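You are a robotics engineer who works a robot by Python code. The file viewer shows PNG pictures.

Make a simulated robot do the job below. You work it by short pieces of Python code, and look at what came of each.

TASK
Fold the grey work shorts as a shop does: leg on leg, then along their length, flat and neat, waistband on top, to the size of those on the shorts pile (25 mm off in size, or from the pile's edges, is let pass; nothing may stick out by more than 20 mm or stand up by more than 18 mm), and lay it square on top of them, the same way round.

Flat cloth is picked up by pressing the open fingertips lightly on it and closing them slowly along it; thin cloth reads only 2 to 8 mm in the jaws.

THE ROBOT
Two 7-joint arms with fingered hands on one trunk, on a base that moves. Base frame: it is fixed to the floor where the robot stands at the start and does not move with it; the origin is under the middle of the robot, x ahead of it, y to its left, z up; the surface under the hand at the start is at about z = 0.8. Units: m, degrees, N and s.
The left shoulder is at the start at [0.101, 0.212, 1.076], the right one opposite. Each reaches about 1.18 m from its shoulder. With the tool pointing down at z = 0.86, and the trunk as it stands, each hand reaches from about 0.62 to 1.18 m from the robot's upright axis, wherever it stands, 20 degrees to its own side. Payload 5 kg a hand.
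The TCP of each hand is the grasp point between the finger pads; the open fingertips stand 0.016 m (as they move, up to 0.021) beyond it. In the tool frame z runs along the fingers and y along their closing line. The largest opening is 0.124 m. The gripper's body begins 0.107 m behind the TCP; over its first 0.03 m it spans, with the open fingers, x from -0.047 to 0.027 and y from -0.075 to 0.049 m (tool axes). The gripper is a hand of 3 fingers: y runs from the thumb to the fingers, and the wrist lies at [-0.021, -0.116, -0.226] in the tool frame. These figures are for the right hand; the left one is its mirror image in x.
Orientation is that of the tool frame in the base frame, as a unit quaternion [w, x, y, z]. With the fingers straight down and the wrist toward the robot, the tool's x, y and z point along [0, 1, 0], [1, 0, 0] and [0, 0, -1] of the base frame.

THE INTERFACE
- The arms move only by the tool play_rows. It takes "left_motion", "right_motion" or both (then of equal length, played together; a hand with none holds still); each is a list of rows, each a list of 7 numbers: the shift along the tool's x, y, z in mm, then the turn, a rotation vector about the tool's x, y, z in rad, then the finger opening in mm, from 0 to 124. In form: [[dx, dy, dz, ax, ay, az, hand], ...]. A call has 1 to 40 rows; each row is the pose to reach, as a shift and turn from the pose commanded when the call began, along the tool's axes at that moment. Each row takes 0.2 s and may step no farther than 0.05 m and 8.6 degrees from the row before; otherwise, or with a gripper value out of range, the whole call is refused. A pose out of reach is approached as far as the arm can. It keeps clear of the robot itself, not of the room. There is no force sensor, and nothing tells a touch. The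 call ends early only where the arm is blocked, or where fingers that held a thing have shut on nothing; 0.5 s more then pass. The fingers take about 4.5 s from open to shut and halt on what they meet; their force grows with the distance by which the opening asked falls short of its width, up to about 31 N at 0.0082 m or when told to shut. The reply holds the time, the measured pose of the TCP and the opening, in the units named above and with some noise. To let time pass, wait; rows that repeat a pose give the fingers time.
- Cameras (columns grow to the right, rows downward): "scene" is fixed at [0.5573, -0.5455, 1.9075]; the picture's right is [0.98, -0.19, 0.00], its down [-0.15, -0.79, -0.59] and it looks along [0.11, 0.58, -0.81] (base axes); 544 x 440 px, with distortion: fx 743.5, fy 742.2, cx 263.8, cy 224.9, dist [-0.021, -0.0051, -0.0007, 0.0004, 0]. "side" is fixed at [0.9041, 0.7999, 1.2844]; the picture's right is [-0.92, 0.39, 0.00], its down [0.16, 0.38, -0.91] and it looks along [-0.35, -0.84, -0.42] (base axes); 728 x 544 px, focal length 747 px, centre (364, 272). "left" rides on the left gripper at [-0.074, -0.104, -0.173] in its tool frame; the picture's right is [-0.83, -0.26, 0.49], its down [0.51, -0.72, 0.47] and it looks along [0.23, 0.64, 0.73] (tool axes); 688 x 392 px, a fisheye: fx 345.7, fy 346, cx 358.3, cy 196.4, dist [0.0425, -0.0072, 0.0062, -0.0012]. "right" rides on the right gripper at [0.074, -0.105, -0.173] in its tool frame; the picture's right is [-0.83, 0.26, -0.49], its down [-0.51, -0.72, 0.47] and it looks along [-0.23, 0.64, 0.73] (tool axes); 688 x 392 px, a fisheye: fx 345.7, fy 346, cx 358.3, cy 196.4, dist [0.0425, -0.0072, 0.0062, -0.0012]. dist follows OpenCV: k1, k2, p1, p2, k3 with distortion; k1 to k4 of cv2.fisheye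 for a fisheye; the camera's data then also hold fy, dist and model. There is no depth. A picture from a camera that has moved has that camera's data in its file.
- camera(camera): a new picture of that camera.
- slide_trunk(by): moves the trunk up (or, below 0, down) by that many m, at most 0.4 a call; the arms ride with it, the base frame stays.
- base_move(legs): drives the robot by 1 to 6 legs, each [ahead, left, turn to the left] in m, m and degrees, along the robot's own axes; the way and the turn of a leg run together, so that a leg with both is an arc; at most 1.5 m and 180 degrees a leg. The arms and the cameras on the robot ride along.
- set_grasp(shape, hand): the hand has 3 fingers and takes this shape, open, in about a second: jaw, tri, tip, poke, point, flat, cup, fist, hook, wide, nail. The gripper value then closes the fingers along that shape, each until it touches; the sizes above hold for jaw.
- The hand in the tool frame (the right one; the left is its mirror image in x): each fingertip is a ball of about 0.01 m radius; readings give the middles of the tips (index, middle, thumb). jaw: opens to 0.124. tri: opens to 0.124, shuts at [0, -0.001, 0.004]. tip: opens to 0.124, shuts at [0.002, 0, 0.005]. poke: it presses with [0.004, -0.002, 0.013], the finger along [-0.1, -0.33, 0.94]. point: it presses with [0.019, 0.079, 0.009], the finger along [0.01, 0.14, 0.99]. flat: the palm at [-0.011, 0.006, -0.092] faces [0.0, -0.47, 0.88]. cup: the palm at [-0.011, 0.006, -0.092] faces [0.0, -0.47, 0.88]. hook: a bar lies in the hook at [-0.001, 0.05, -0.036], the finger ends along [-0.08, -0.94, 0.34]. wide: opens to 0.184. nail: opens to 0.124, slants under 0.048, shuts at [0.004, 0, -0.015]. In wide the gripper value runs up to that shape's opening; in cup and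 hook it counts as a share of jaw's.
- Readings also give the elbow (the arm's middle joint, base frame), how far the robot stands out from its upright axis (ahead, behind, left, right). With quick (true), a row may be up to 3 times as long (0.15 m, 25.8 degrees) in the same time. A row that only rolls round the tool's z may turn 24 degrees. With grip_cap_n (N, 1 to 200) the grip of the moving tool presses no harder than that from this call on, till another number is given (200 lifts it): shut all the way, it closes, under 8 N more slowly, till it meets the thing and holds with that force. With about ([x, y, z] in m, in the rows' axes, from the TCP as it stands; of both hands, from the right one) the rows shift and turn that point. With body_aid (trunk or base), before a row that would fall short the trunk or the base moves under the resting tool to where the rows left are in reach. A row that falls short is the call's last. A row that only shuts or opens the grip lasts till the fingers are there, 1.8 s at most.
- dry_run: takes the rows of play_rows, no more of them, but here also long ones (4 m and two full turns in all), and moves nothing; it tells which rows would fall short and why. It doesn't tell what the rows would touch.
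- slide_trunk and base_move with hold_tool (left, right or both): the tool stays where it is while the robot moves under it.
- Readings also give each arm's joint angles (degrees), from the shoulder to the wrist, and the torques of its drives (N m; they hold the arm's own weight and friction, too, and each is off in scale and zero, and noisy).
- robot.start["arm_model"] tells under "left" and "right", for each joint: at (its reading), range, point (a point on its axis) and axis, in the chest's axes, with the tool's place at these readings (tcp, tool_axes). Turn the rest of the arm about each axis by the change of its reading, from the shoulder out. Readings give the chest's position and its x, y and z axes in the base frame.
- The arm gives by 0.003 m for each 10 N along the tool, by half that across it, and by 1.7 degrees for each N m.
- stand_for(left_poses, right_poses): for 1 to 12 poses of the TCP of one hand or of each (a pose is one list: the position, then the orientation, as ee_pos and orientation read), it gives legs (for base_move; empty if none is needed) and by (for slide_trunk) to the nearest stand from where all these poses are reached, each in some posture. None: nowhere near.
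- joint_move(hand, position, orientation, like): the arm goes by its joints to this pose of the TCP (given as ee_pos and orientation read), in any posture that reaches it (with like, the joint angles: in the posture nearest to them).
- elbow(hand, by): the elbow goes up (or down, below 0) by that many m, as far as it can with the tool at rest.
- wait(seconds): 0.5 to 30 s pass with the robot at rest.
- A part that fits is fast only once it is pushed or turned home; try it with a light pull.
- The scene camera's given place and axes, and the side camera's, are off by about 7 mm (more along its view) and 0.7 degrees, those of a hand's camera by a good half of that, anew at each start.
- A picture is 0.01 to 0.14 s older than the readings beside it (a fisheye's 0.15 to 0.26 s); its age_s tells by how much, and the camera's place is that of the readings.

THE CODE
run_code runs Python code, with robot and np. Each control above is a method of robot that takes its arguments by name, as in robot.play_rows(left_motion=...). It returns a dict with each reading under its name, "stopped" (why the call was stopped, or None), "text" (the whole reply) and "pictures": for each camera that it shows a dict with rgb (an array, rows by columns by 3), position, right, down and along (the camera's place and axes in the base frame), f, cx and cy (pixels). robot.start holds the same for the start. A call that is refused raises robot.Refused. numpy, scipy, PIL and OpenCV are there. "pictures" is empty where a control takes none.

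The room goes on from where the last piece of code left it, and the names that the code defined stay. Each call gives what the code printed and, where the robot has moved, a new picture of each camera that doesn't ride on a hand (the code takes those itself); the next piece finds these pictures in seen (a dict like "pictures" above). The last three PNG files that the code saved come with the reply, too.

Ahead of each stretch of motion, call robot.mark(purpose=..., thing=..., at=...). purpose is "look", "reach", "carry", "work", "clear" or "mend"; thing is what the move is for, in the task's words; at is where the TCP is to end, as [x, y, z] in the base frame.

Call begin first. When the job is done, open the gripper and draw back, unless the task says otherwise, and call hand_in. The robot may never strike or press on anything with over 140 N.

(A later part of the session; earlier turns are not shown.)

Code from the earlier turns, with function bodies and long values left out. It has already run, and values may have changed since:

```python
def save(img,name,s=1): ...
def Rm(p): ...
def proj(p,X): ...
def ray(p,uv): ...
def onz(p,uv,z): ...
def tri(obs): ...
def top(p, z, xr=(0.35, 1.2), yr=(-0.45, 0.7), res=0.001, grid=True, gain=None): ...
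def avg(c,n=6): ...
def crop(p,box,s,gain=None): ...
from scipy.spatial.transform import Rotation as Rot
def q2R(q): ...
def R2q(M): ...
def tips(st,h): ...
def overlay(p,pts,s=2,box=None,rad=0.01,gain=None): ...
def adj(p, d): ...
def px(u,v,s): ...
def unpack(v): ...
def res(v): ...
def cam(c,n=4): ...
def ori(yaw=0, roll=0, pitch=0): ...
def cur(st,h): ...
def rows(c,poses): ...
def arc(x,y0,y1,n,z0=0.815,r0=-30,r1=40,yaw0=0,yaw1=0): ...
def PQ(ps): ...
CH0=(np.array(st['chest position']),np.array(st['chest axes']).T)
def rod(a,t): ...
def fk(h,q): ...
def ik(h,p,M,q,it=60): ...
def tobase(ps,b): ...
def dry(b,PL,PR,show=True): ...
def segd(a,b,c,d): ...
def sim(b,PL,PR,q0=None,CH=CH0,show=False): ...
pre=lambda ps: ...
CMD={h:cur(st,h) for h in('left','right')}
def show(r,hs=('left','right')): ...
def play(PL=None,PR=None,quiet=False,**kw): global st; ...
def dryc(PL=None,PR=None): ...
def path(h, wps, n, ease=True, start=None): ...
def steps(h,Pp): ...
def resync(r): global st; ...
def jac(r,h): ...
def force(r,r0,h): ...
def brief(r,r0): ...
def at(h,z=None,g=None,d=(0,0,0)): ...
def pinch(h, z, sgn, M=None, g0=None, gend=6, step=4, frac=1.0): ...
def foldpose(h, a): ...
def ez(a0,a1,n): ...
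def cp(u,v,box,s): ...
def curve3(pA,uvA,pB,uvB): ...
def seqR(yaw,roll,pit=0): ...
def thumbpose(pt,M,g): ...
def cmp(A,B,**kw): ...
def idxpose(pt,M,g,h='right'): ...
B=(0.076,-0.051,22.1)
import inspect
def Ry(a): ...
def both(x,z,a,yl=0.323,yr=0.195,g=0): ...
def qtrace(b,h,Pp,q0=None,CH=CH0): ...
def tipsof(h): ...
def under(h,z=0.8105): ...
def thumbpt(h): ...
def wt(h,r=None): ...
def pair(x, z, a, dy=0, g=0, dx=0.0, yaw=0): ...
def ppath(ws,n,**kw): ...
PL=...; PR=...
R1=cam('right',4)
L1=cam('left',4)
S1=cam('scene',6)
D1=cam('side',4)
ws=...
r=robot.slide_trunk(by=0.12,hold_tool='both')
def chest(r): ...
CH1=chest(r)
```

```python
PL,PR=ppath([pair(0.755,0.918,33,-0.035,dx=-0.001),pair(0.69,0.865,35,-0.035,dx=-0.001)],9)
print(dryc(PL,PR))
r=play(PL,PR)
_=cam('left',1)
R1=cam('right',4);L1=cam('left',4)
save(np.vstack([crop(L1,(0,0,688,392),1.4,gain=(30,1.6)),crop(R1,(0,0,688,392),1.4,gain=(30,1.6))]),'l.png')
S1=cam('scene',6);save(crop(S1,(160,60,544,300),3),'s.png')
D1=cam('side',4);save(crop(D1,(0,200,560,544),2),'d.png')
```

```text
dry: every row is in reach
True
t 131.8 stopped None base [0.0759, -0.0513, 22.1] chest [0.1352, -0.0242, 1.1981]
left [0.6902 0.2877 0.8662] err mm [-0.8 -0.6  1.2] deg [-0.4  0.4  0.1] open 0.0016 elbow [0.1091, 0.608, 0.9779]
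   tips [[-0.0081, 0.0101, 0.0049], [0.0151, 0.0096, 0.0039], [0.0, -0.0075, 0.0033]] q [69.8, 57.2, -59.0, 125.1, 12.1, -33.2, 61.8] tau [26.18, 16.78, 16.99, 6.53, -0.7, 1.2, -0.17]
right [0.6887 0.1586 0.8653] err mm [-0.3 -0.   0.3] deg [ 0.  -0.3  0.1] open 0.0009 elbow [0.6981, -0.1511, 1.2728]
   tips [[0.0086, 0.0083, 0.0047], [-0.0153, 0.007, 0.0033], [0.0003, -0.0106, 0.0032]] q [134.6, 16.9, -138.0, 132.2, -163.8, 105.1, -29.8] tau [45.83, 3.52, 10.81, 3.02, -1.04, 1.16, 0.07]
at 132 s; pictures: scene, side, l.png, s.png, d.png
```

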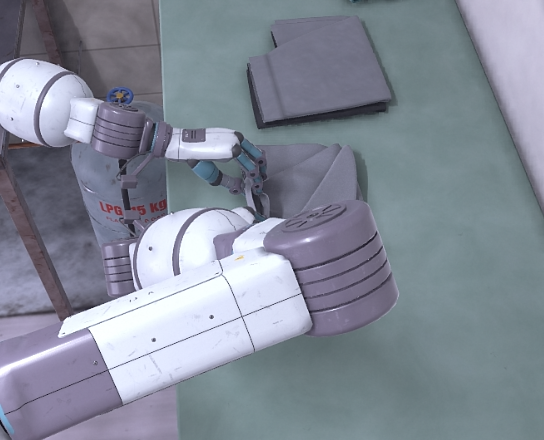

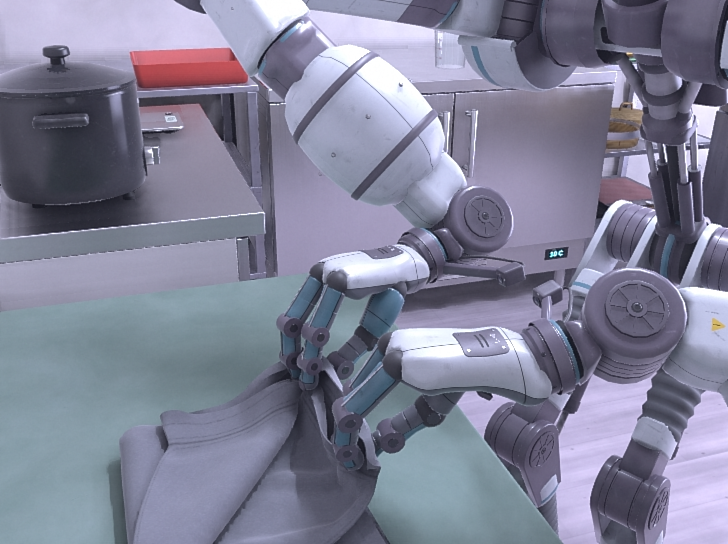

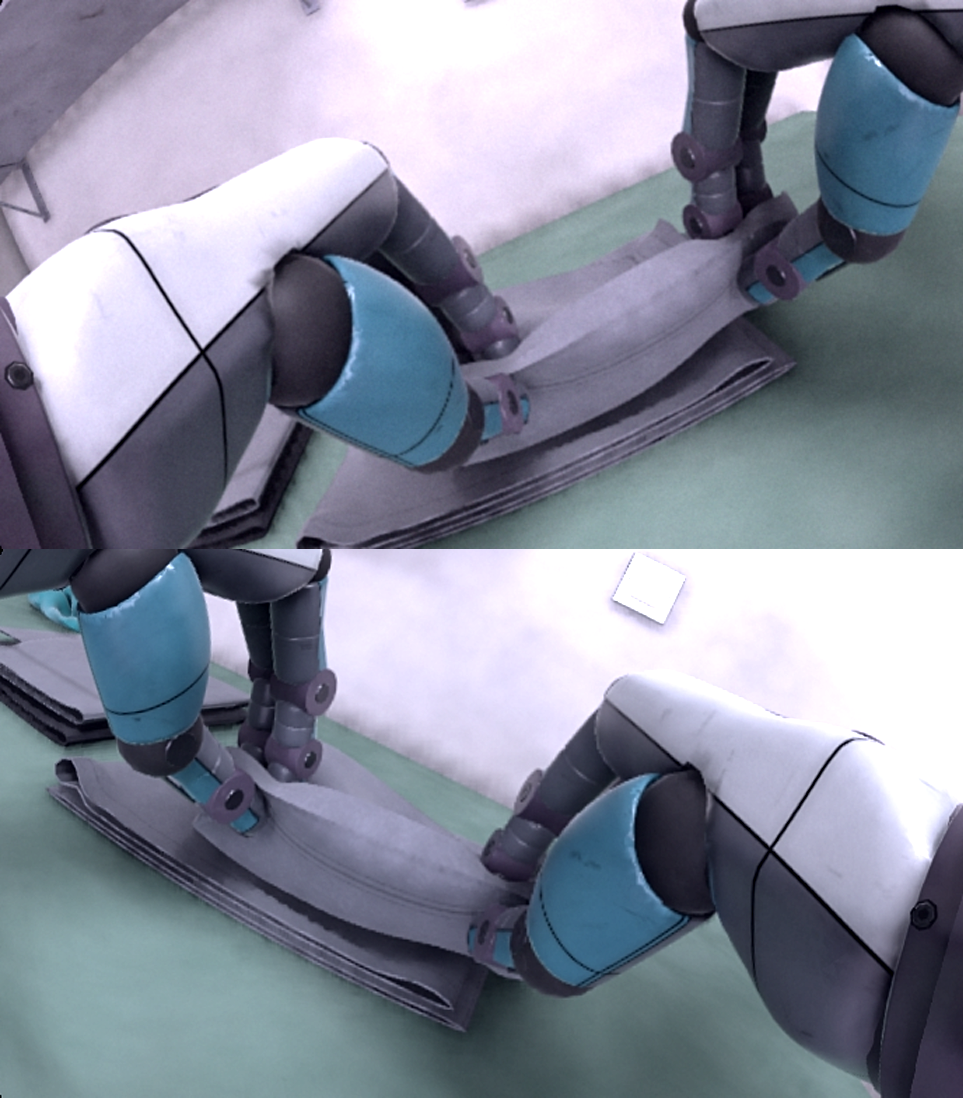

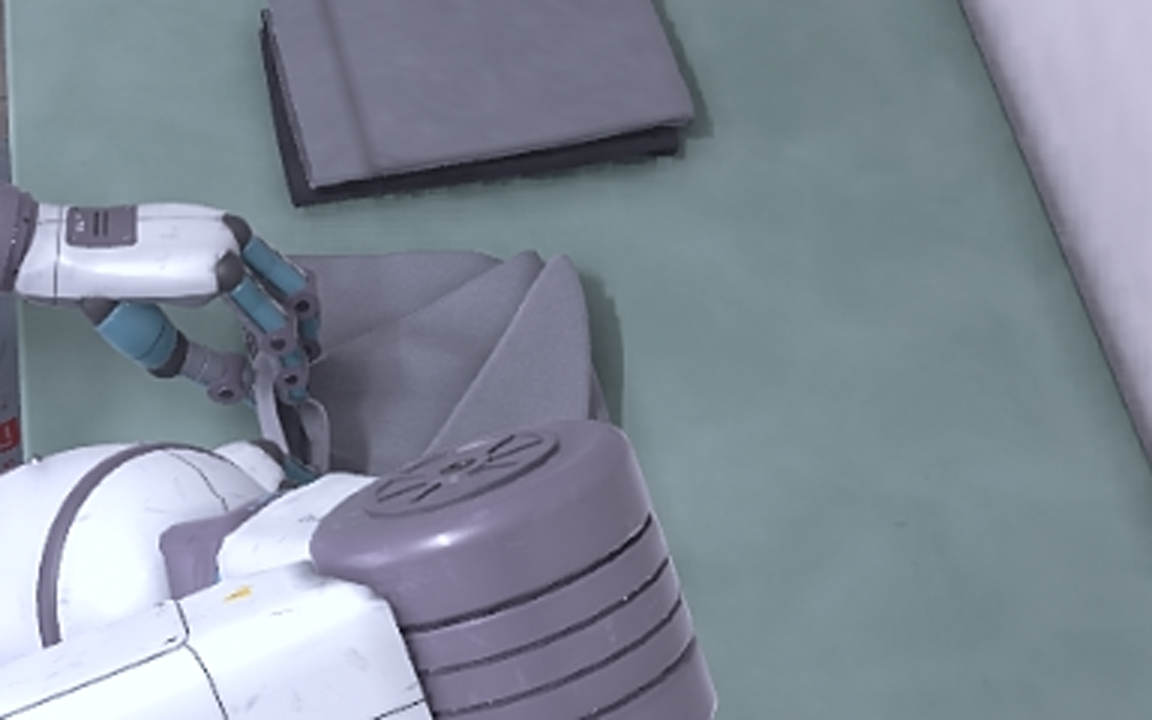

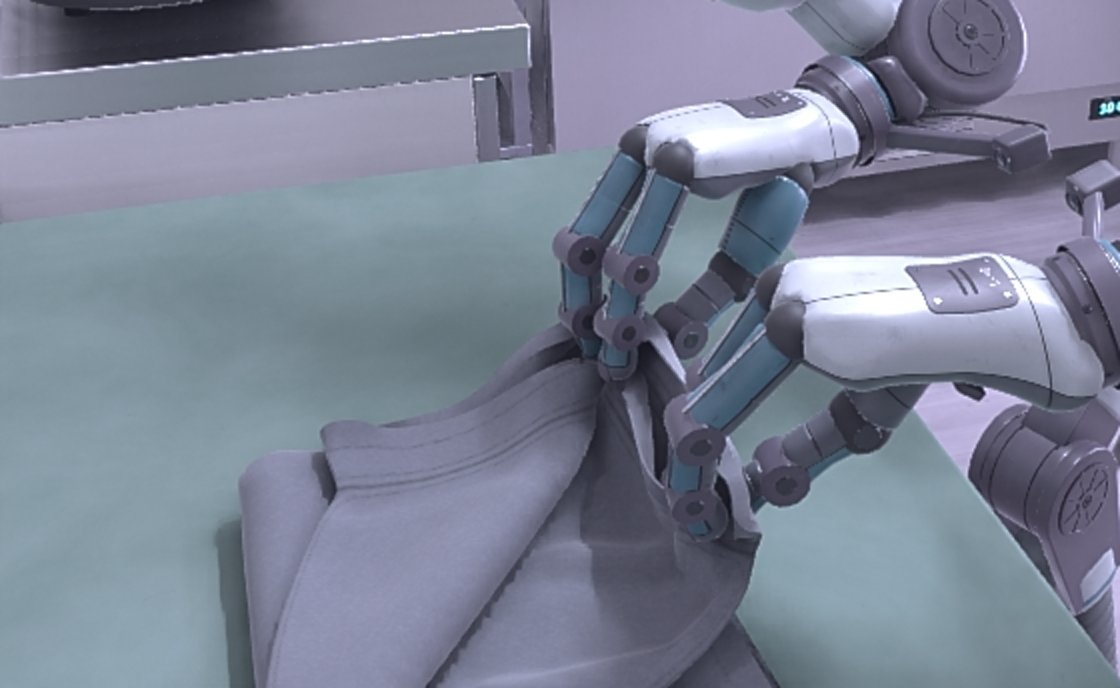

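```python
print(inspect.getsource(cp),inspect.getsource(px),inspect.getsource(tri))
a=tri([(L1,px(796,365,1.4)),(R1,px(465,1031-549,1.4))]);print('inner hem base',a)
print('outer hem base',onz(R1,px(48,792-549,1.4),0.802),onz(L1,px(297,548,1.4),0.802),onz(R1,px(465,1031-549,1.4),0.802),onz(L1,px(796,365,1.4),0.802))
print('corner C',tri([(D1,cp(322,428,(0,200),2)),(L1,px(660,219,1.4))]))
save(top(S1,0.815,(0.6,1.0),(0.12,0.56),0.0005,gain=(50,2.2)),'t.png')
save(top(D1,0.815,(0.6,1.0),(0.08,0.52),0.0005,gain=(50,1.8)),'t2.png')
```

```text
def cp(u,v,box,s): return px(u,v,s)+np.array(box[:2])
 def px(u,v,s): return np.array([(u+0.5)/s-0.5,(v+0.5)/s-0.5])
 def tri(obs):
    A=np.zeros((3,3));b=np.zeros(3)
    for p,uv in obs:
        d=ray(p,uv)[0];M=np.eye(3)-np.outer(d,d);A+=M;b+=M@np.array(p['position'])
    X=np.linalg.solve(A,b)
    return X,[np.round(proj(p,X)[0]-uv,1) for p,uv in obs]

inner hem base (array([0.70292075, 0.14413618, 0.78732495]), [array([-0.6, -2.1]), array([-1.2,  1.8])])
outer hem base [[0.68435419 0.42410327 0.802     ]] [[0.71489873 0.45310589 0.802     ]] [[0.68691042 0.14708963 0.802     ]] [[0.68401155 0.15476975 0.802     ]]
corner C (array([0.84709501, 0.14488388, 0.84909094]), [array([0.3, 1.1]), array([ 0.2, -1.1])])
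at 132 s; pictures: t.png, t2.png
```

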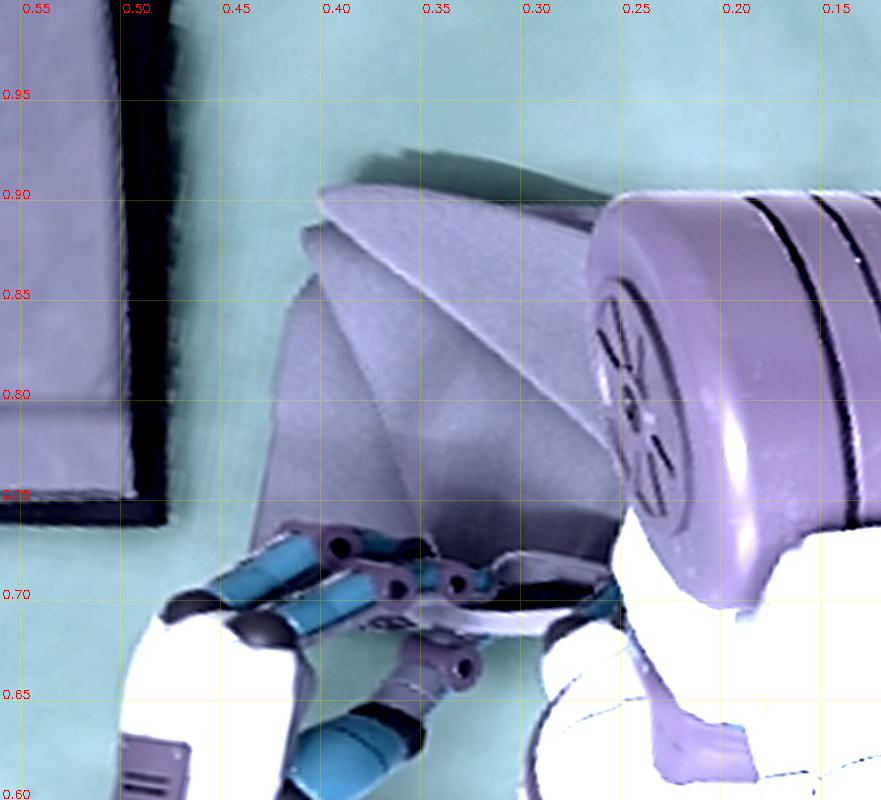

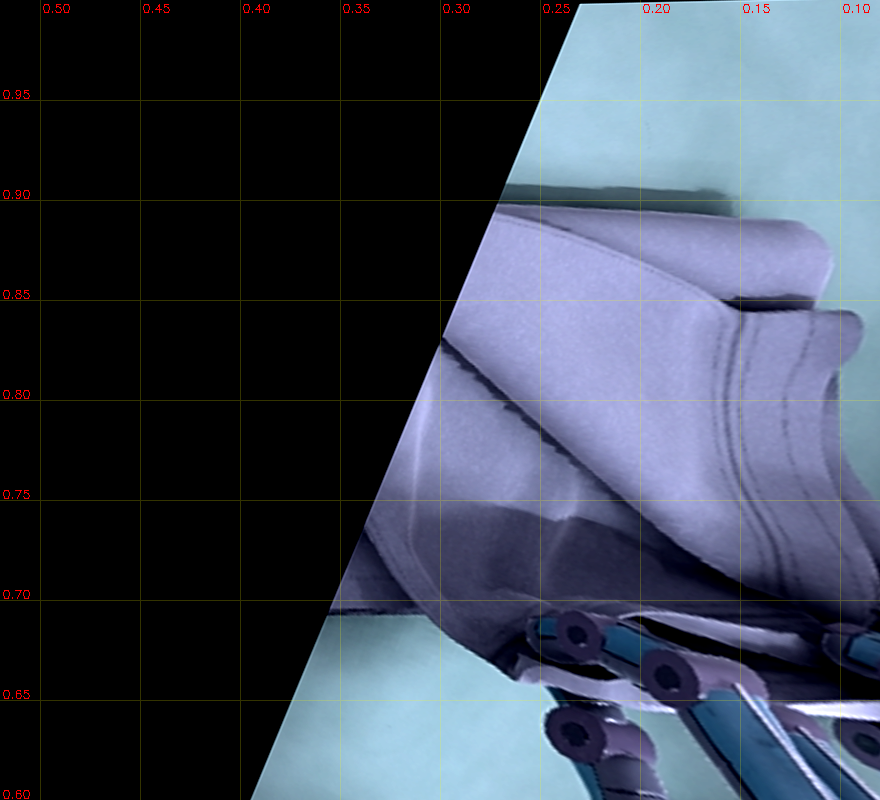

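```python
wl,wr=pair(0.657,0.829,35,-0.035,dx=-0.001)
PL,PR=ppath([(wl,wr)],4)
print(dryc(PL,PR))
# left: open with the thumb staying, slide out toward the robot, rise
Ml=wl[1];tp=wl[0]+Ml@[0,-0.0105,0.003]
o1=[thumbpose(tp+[0,0,0.001],Ml,g) for g in (8,16,24)]
o2=path('left',[((0.632,0.29,0.842),Ml,28),((0.61,0.30,0.865),Ry(-5)@Ml,34),((0.62,0.32,0.91),ori(-15,10,18),40)],7,start=o1[-1])
print(steps('left',PL+o1+o2),sim(B,PL+o1+o2,PR+[PR[-1]]*10,CH=CH1))
print(dryc(PL+o1+o2,PR+[PR[-1]]*10))
```

```text
dry: every row is in reach
True
(np.float64(0.027), np.float64(4.9)) Lerr 0.000 Lmarg 11 Rerr 0.002 Rmarg 2 dist 0.07
dry: every row is in reach
True
at 132 s; pictures: scene, side
```

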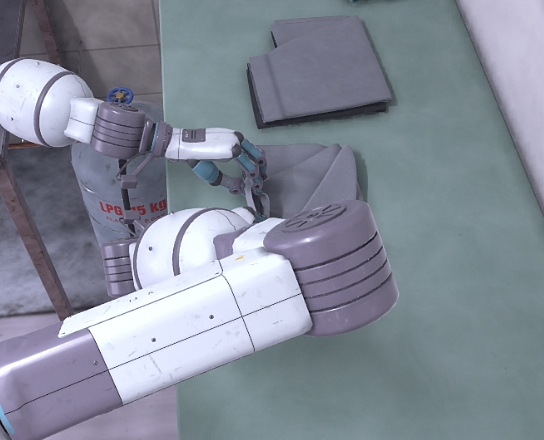

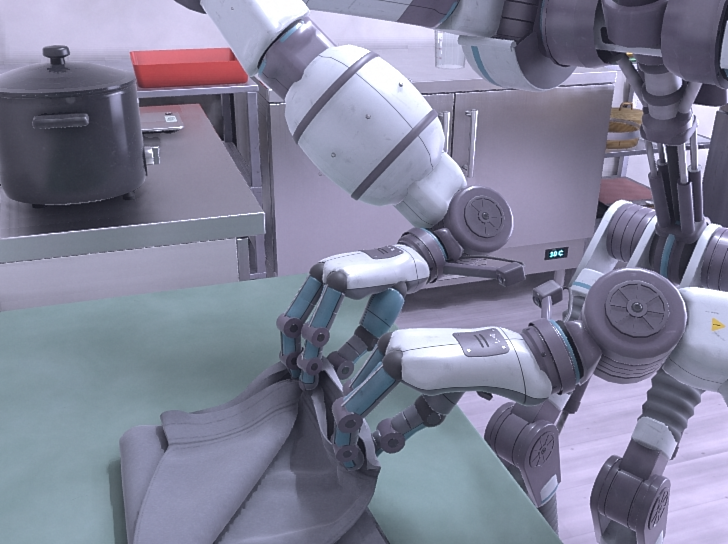

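```python
r=play(PL,PR)
_=cam('left',1)
R1=cam('right',4);L1=cam('left',4)
save(np.vstack([crop(L1,(0,0,688,392),1.4,gain=(30,1.6)),crop(R1,(0,0,688,392),1.4,gain=(30,1.6))]),'l.png')
S1=cam('scene',6);D1=cam('side',4);save(crop(D1,(0,200,560,544),2),'d.png')
save(np.hstack([top(S1,0.815,(0.58,0.98),(0.15,0.5),0.0006,gain=(50,2.2)),top(D1,0.815,(0.58,0.98),(0.06,0.41),0.0006,gain=(50,1.8))]),'t.png')
```

```text
t 133.3 stopped None base [0.0759, -0.0513, 22.1] chest [0.1351, -0.0245, 1.1997]
left [0.6571 0.2882 0.83  ] err mm [-0.9 -0.1  1. ] deg [-0.3  0.3  0.1] open 0.0016 elbow [0.073, 0.604, 0.968]
   tips [[-0.0081, 0.0101, 0.0049], [0.0151, 0.0096, 0.0039], [0.0, -0.0075, 0.0033]] q [62.3, 59.0, -57.1, 126.4, 4.9, -30.6, 65.0] tau [23.38, 18.63, 17.12, 7.92, -0.8, 1.09, -0.11]
right [0.6568 0.1586 0.8295] err mm [ 0.8 -0.   0.5] deg [-0.1 -0.3 -0. ] open 0.0009 elbow [0.696, -0.1129, 1.2399]
   tips [[0.0086, 0.0083, 0.0047], [-0.0153, 0.007, 0.0033], [0.0003, -0.0106, 0.0032]] q [130.1, 12.4, -139.8, 131.7, -163.9, 109.8, -25.6] tau [45.15, 3.87, 10.51, 4.02, -0.83, 1.37, -0.09]
at 133 s; pictures: scene, side, l.png, d.png, t.png
```

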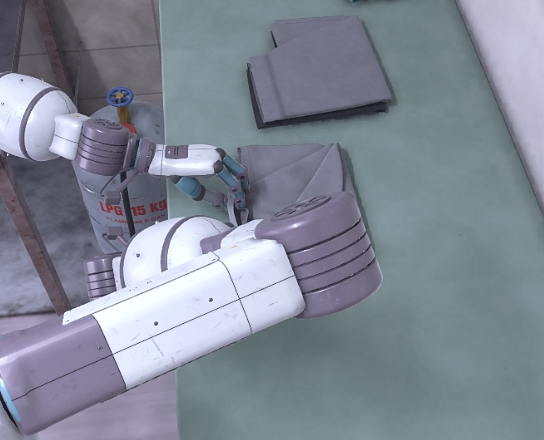

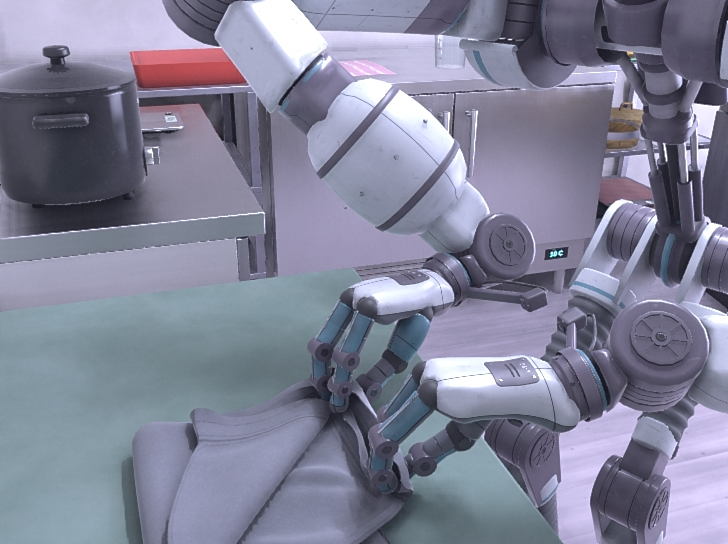

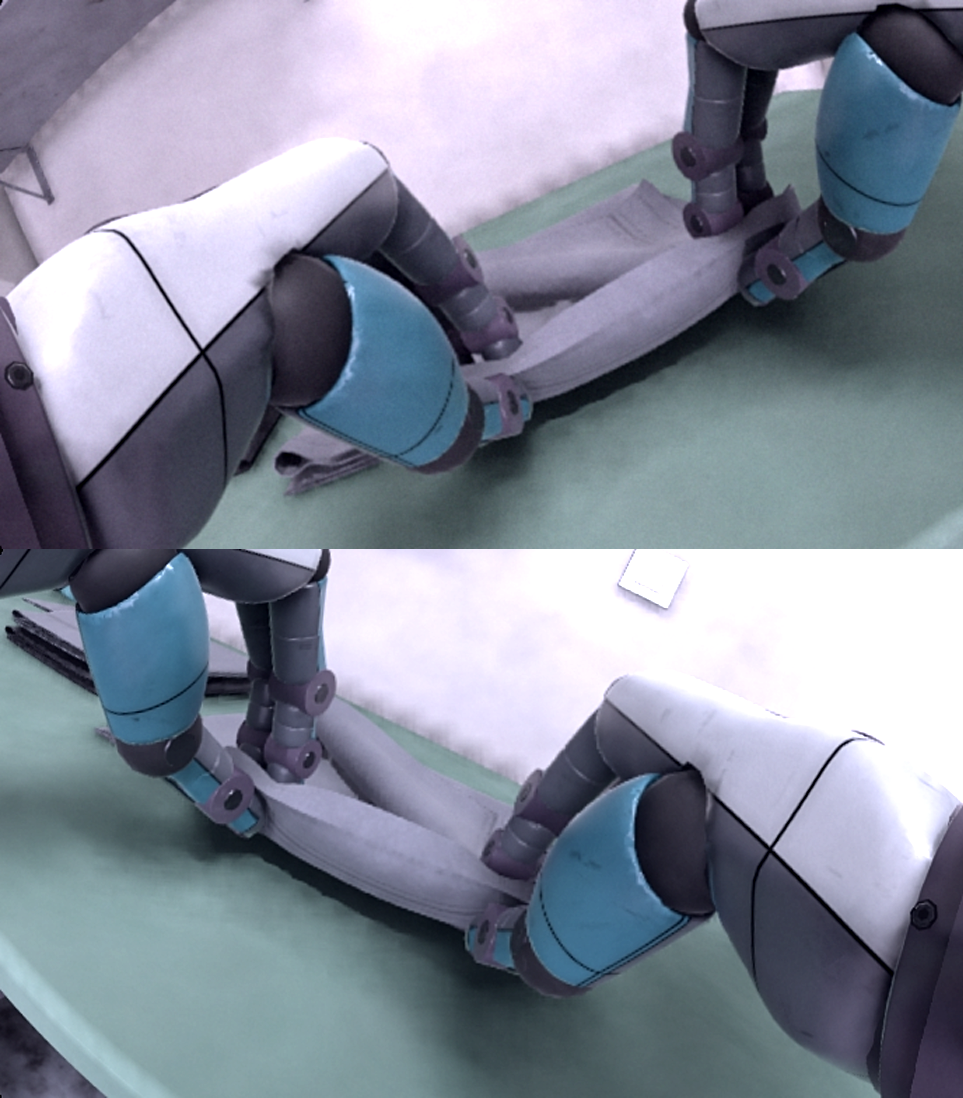

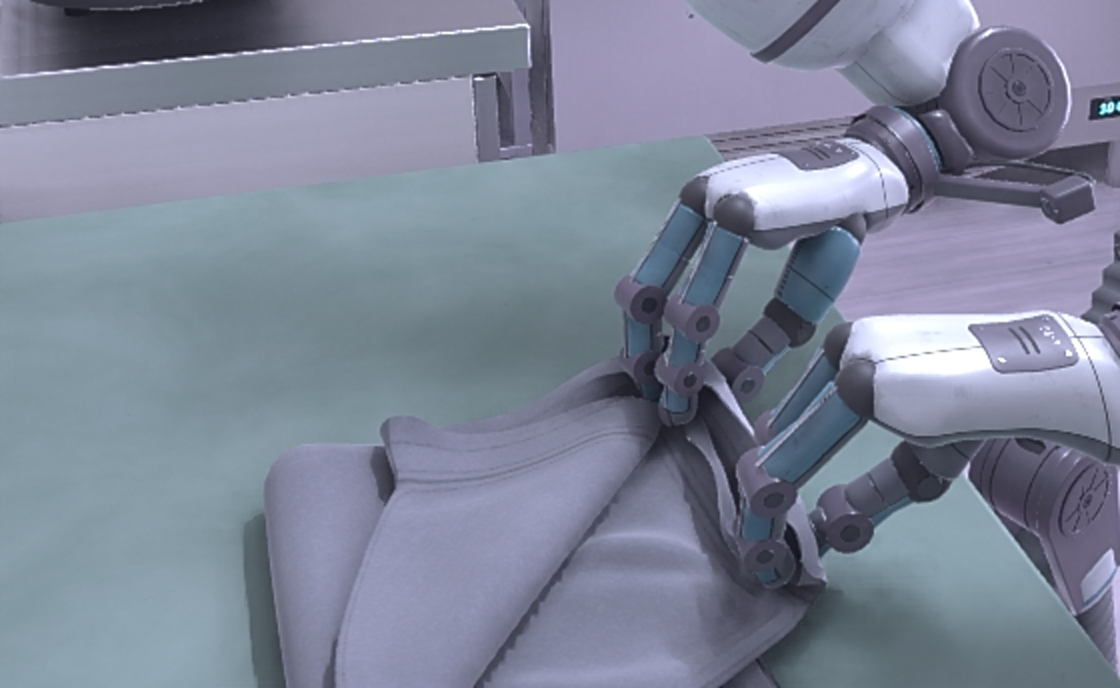

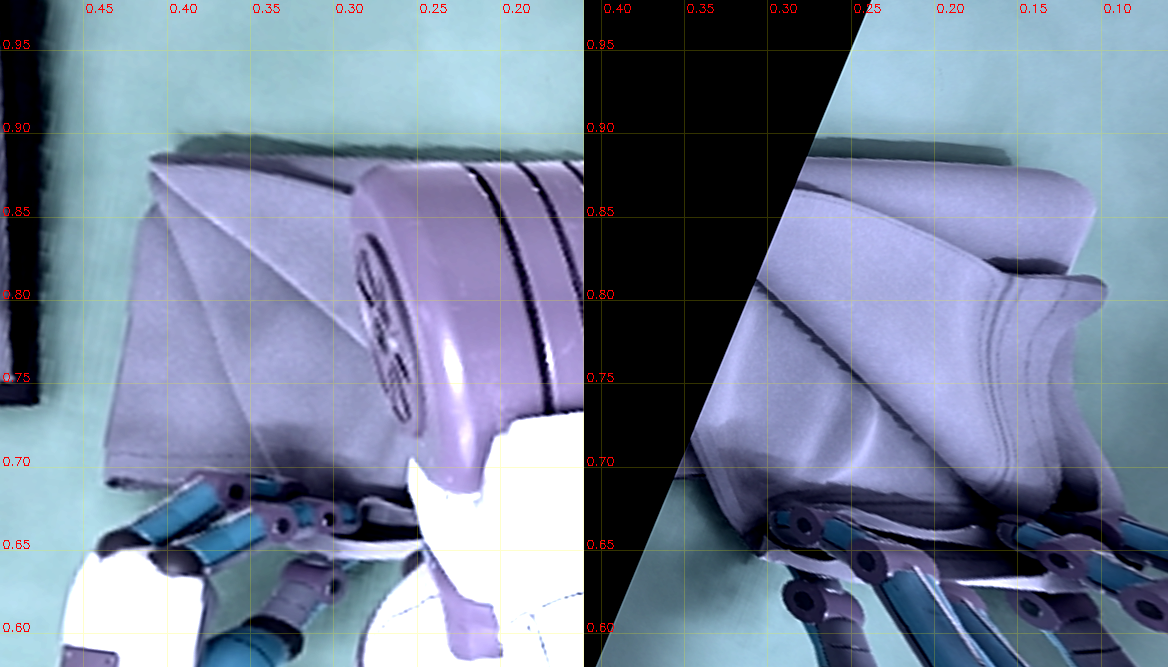

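```python
robot.mark(purpose='mend',thing='loose waist corner of the grey work shorts',at=[0.81,0.17,0.85])
o2=path('left',[((0.632,0.29,0.842),Ml,28),((0.612,0.298,0.865),Ry(-4)@Ml,34),((0.63,0.315,0.91),ori(-15,10,20),40),((0.70,0.29,0.925),ori(-33,8,10),50)],10,start=o1[-1])
PL=o1+o2
print(steps('left',PL),sim(B,PL,[at('right')]*len(PL),CH=CH1));print(dryc(PL))
r=play(PL)
_=cam('left',1)
R1=cam('right',4);L1=cam('left',4)
save(np.vstack([crop(L1,(0,0,688,392),1.4,gain=(30,1.6)),crop(R1,(0,0,688,392),1.4,gain=(30,1.6))]),'l.png')
S1=cam('scene',6);D1=cam('side',4);save(crop(D1,(0,200,560,544),2),'d.png')
```

```text
(np.float64(0.028), np.float64(6.4)) Lerr 0.000 Lmarg 11 Rerr 0.002 Rmarg 2 dist 0.07
dry: every row is in reach
True
t 136.5 stopped None base [0.0759, -0.0513, 22.1] chest [0.1348, -0.0243, 1.1992]
left [0.6996 0.2896 0.9265] err mm [-0.4 -0.4  1.5] deg [-0.1  0.3 -0.1] open 0.0483 elbow [0.2118, 0.6189, 1.0589]
   tips [[-0.0089, 0.0343, 0.0057], [0.0142, 0.034, 0.005], [-0.0004, -0.0352, 0.0044]] q [94.1, 51.9, -64.2, 111.0, 84.1, -52.8, 0.7] tau [35.33, 9.85, 19.48, 2.77, 0.3, 1.39, -0.15]
right [0.6562 0.1593 0.8295] err mm [0.2 0.7 0.5] deg [-0.  -0.3  0.1] open 0.0009 elbow [0.6961, -0.113, 1.2392]
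   tips [[0.0086, 0.0083, 0.0047], [-0.0153, 0.007, 0.0033], [0.0003, -0.0106, 0.0032]] q [130.2, 12.4, -139.8, 131.7, -163.9, 109.8, -25.6] tau [46.0, 3.88, 10.12, 3.29, -0.84, 1.43, -0.01]
at 136 s; pictures: scene, side, l.png, d.png
```

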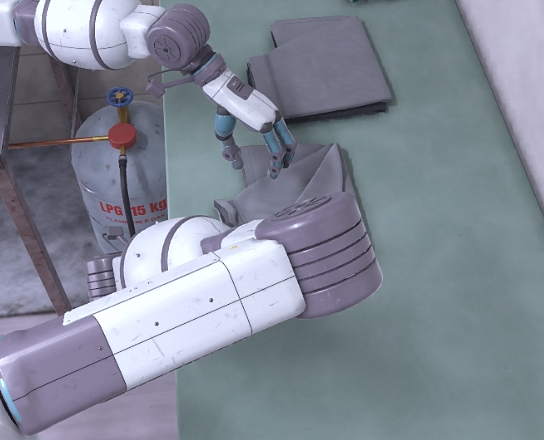

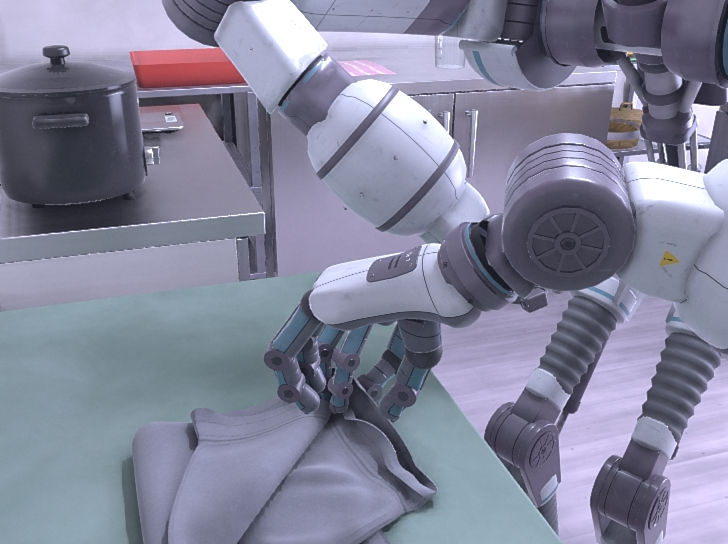

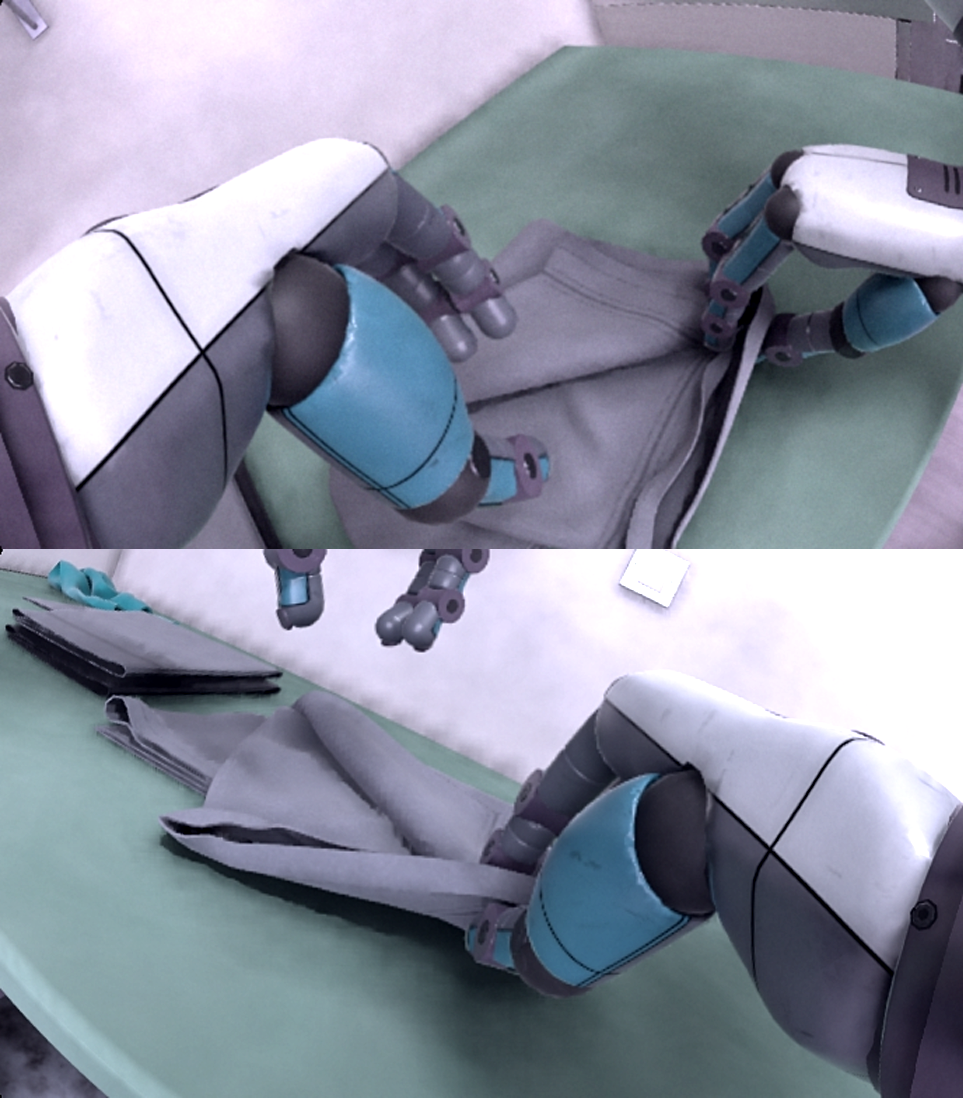

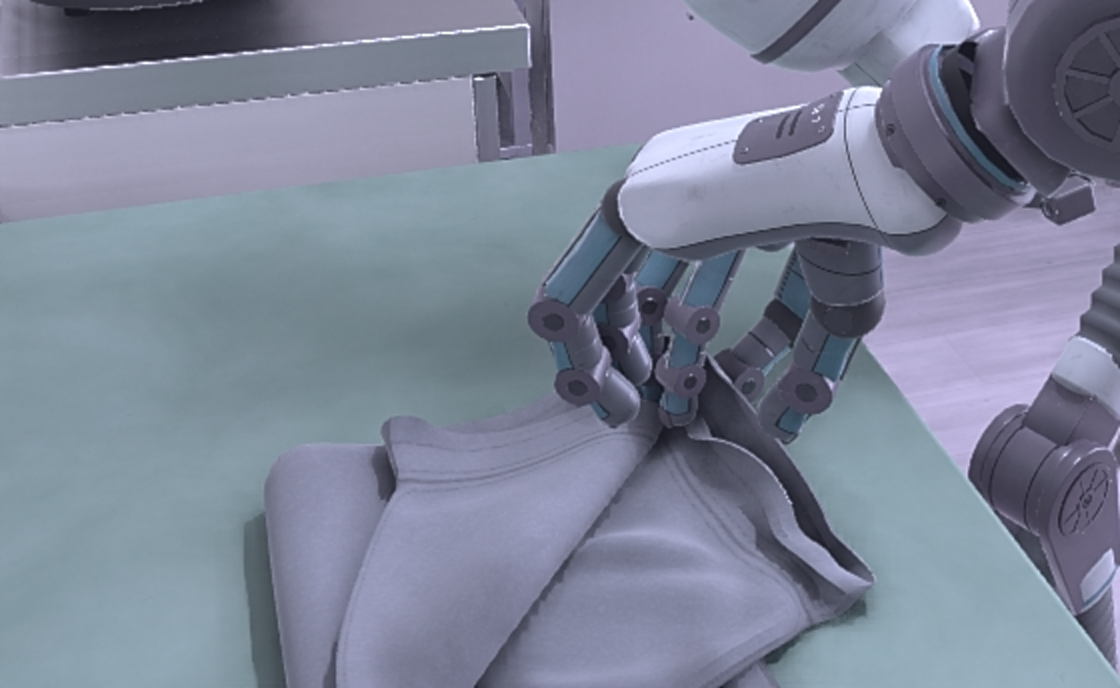

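```python
D1=cam('side',12);L1=cam('left',10);R1=cam('right',10)
save(crop(D1,(170,350,460,544),4,gain=(40,2.0)),'d.png')
save(crop(L1,(330,130,600,392),4,gain=(35,2.4)),'l.png')
save(crop(R1,(50,80,400,290),3.4,gain=(35,1.6)),'r.png')
```

```text
at 136 s; pictures: d.png, l.png, r.png
```

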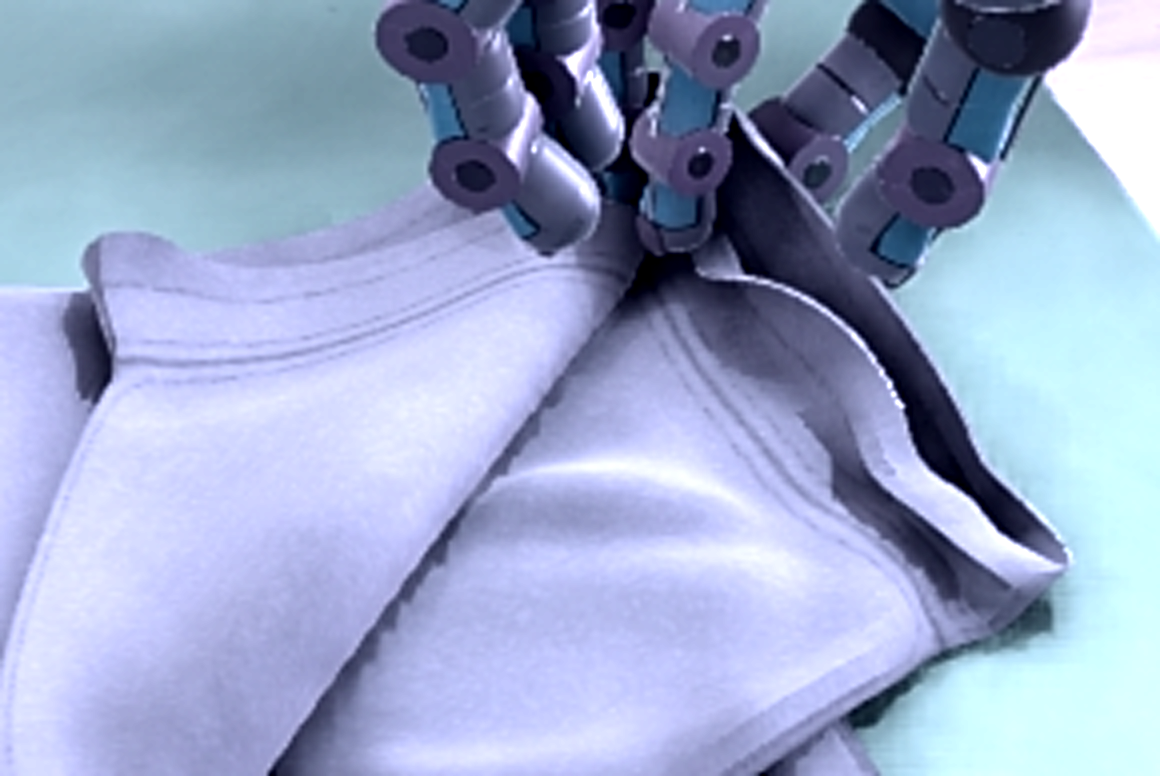

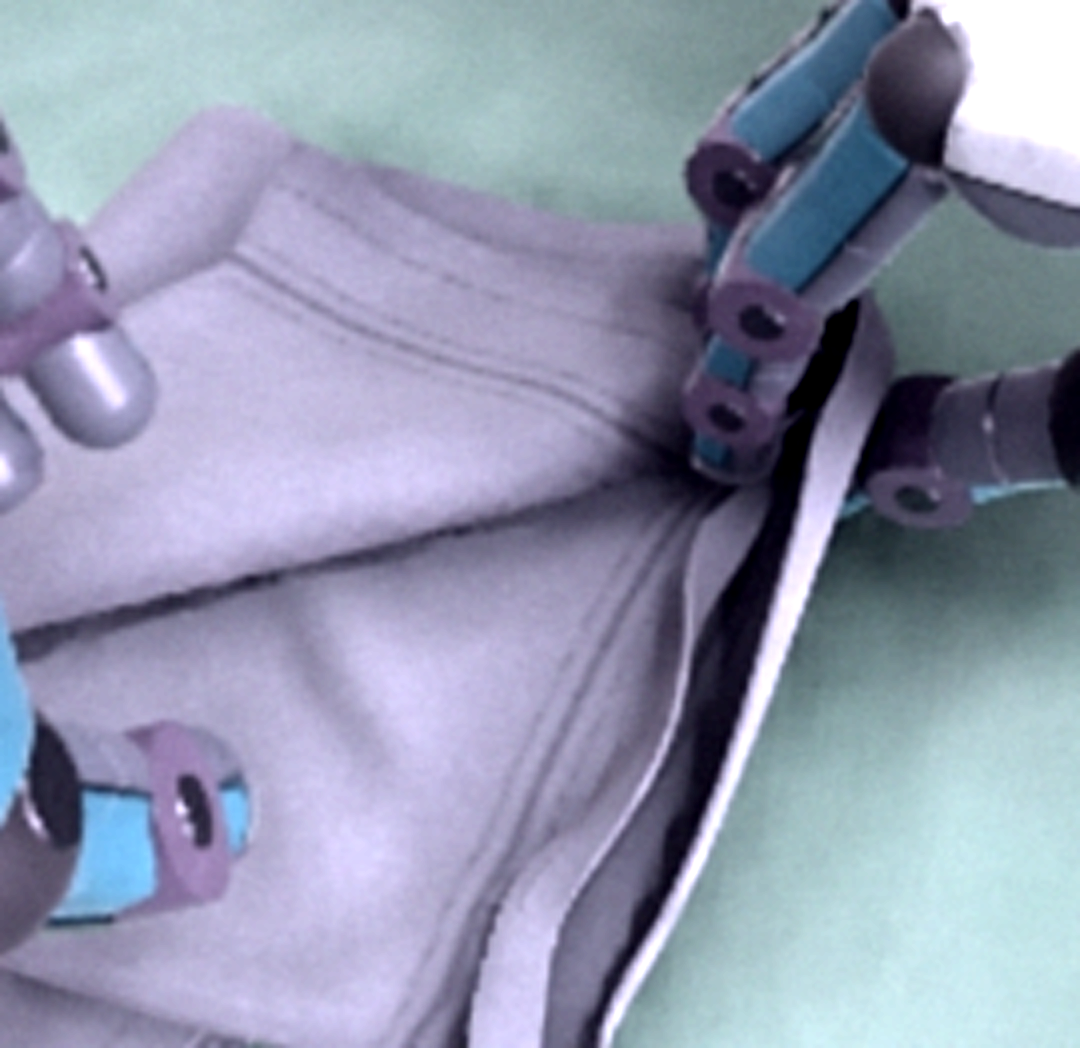

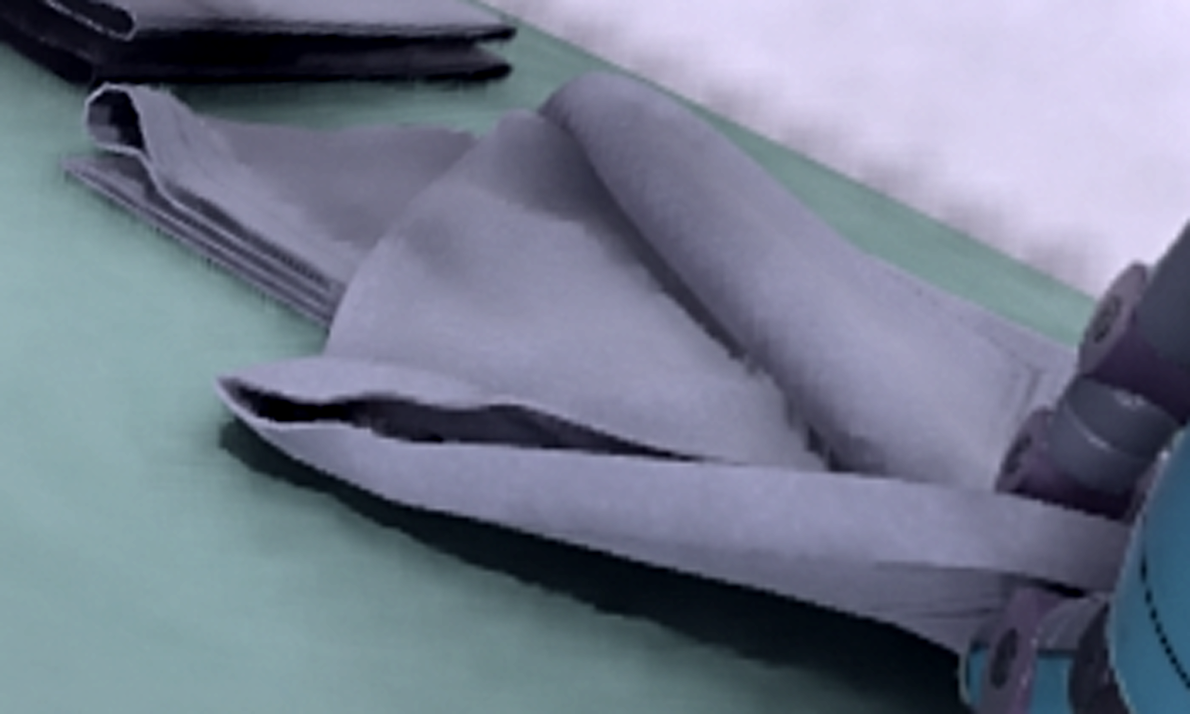

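```python
robot.mark(purpose='clear',thing='waistband of the grey work shorts',at=[0.63,0.13,0.89])
pr,Mr=CMD['right'];tp=pr+Mr@[0,-0.0105,0.003]
o1=[thumbpose(tp+[0,0,0.0],Ry(-a)@Mr,g) for g,a in ((8,1),(16,3),(24,6))]
o2=path('right',[((0.64,0.158,0.838),Ry(-11)@Mr,28),((0.618,0.155,0.85),Ry(-17)@Mr,30),((0.615,0.14,0.885),ori(10,-10,10),30)],8,start=o1[-1])
PR=o1+o2
print(steps('right',PR),sim(B,[at('left')]*len(PR),PR,CH=CH1));ok=dryc(None,PR)
if ok:
    r=play(None,PR)
    _=cam('left',1)
    R1=cam('right',4);L1=cam('left',4)
    save(np.vstack([crop(L1,(0,0,688,392),1.4,gain=(30,1.6)),crop(R1,(0,0,688,392),1.4,gain=(30,1.6))]),'l.png')
    S1=cam('scene',6);D1=cam('side',8);save(crop(D1,(120,330,480,544),3.2,gain=(40,1.9)),'d.png')
```

```text
(np.float64(0.015), np.float64(3.5)) Lerr 0.000 Lmarg 33 Rerr 0.000 Rmarg 2 dist 0.15
dry: every row is in reach
t 139.1 stopped None base [0.0759, -0.0513, 22.1] chest [0.1348, -0.0247, 1.2001]
left [0.6995 0.2895 0.9261] err mm [-0.5 -0.5  1.1] deg [ 0.1  0.2 -0.1] open 0.0492 elbow [0.2111, 0.6191, 1.0601]
   tips [[-0.0089, 0.0343, 0.0057], [0.0158, 0.035, 0.0055], [-0.0004, -0.0352, 0.0044]] q [93.9, 51.9, -64.3, 111.0, 83.9, -52.6, 0.8] tau [35.73, 10.13, 19.81, 2.75, 0.23, 1.38, -0.12]
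right [0.6146 0.1399 0.8853] err mm [-0.4 -0.1  0.3] deg [ 0.3 -0.2  0. ] open 0.0294 elbow [0.69, -0.2423, 1.324]
   tips [[0.0094, 0.0246, 0.0045], [-0.0162, 0.0253, 0.0047], [-0.0004, -0.0256, 0.0027]] q [141.5, 27.6, -129.5, 140.4, -145.0, 82.8, -38.0] tau [42.6, 2.03, 12.15, 0.84, -0.82, 0.95, 0.06]
at 139 s; pictures: scene, side, l.png, d.png
```

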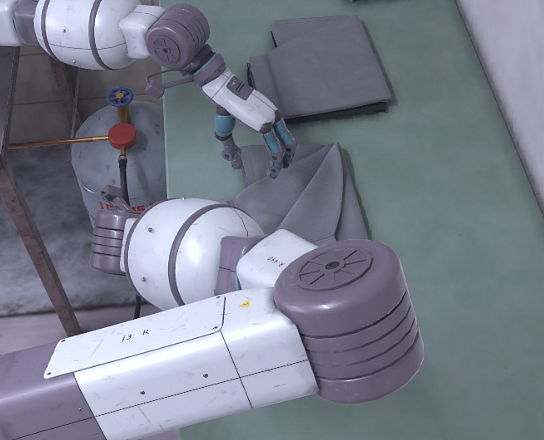

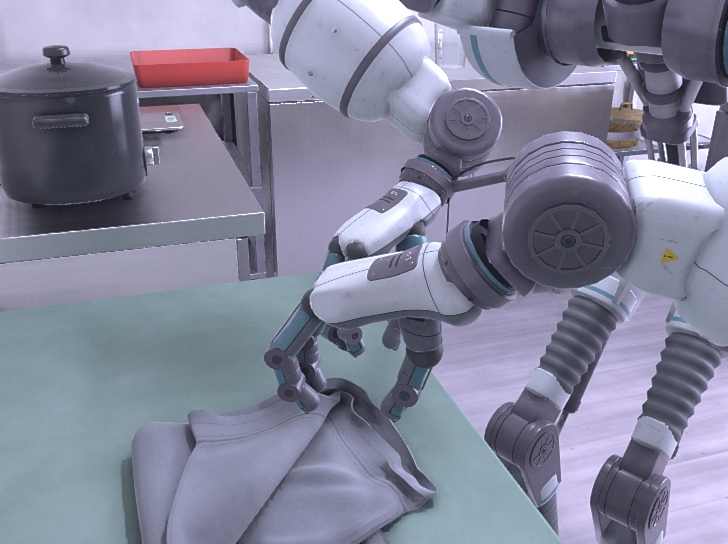

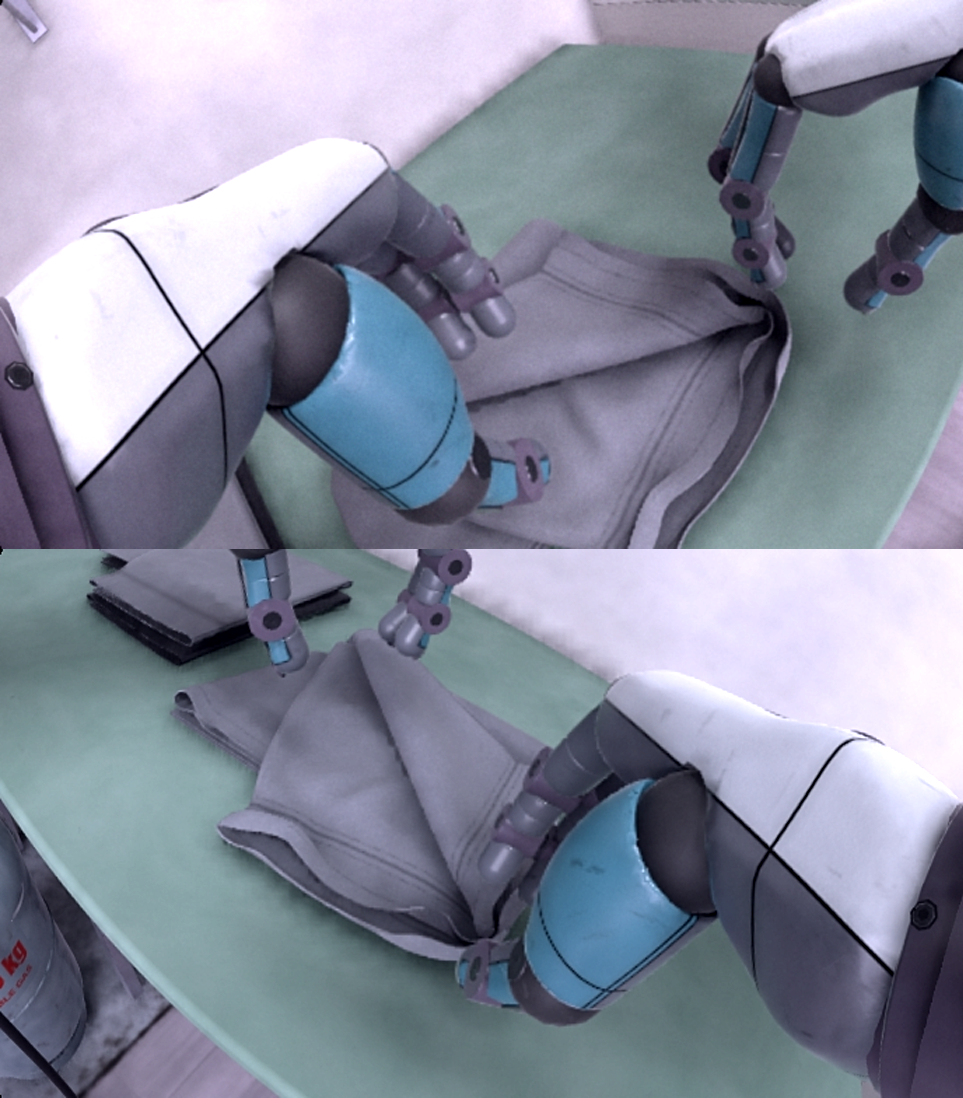

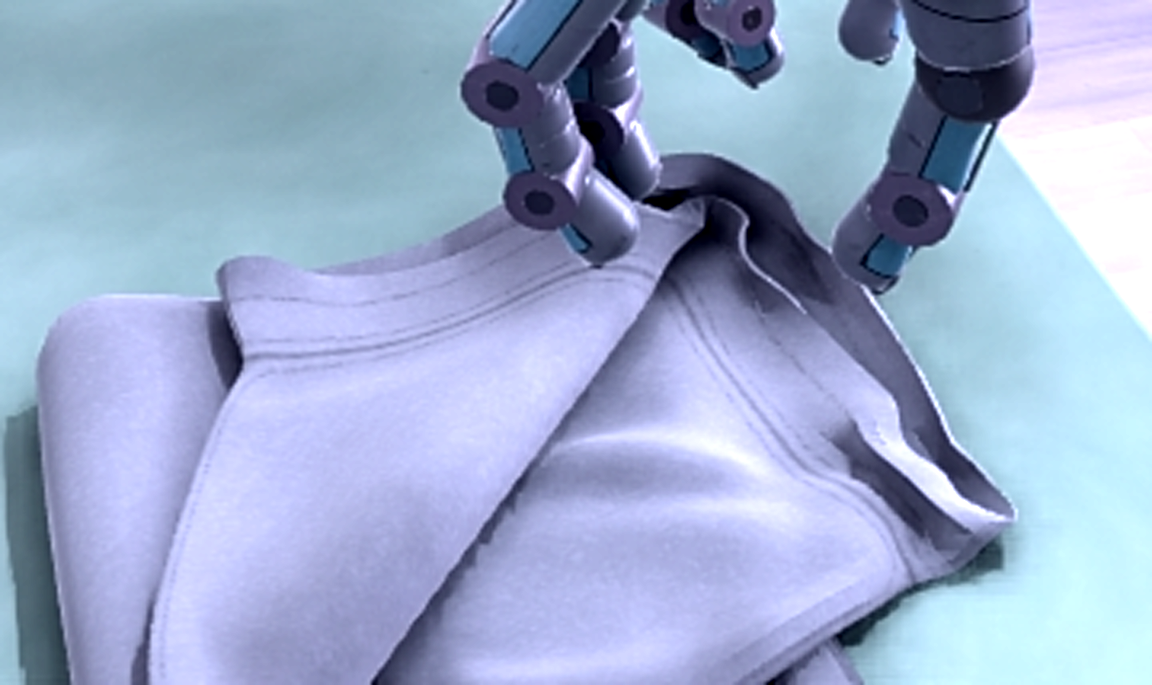

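```python
D1=cam('side',10);L1=cam('left',10);R1=cam('right',10);S1=cam('scene',6)
bR=(130,140,400,320);bL=(400,140,600,392);bD=(170,360,460,530)
save(crop(R1,bR,4.4,gain=(35,2.2)),'r.png');save(crop(L1,bL,4.2,gain=(35,2.4)),'l.png');save(crop(D1,bD,4,gain=(40,2.0)),'d.png')
```

```text
at 139 s; pictures: r.png, l.png, d.png
```

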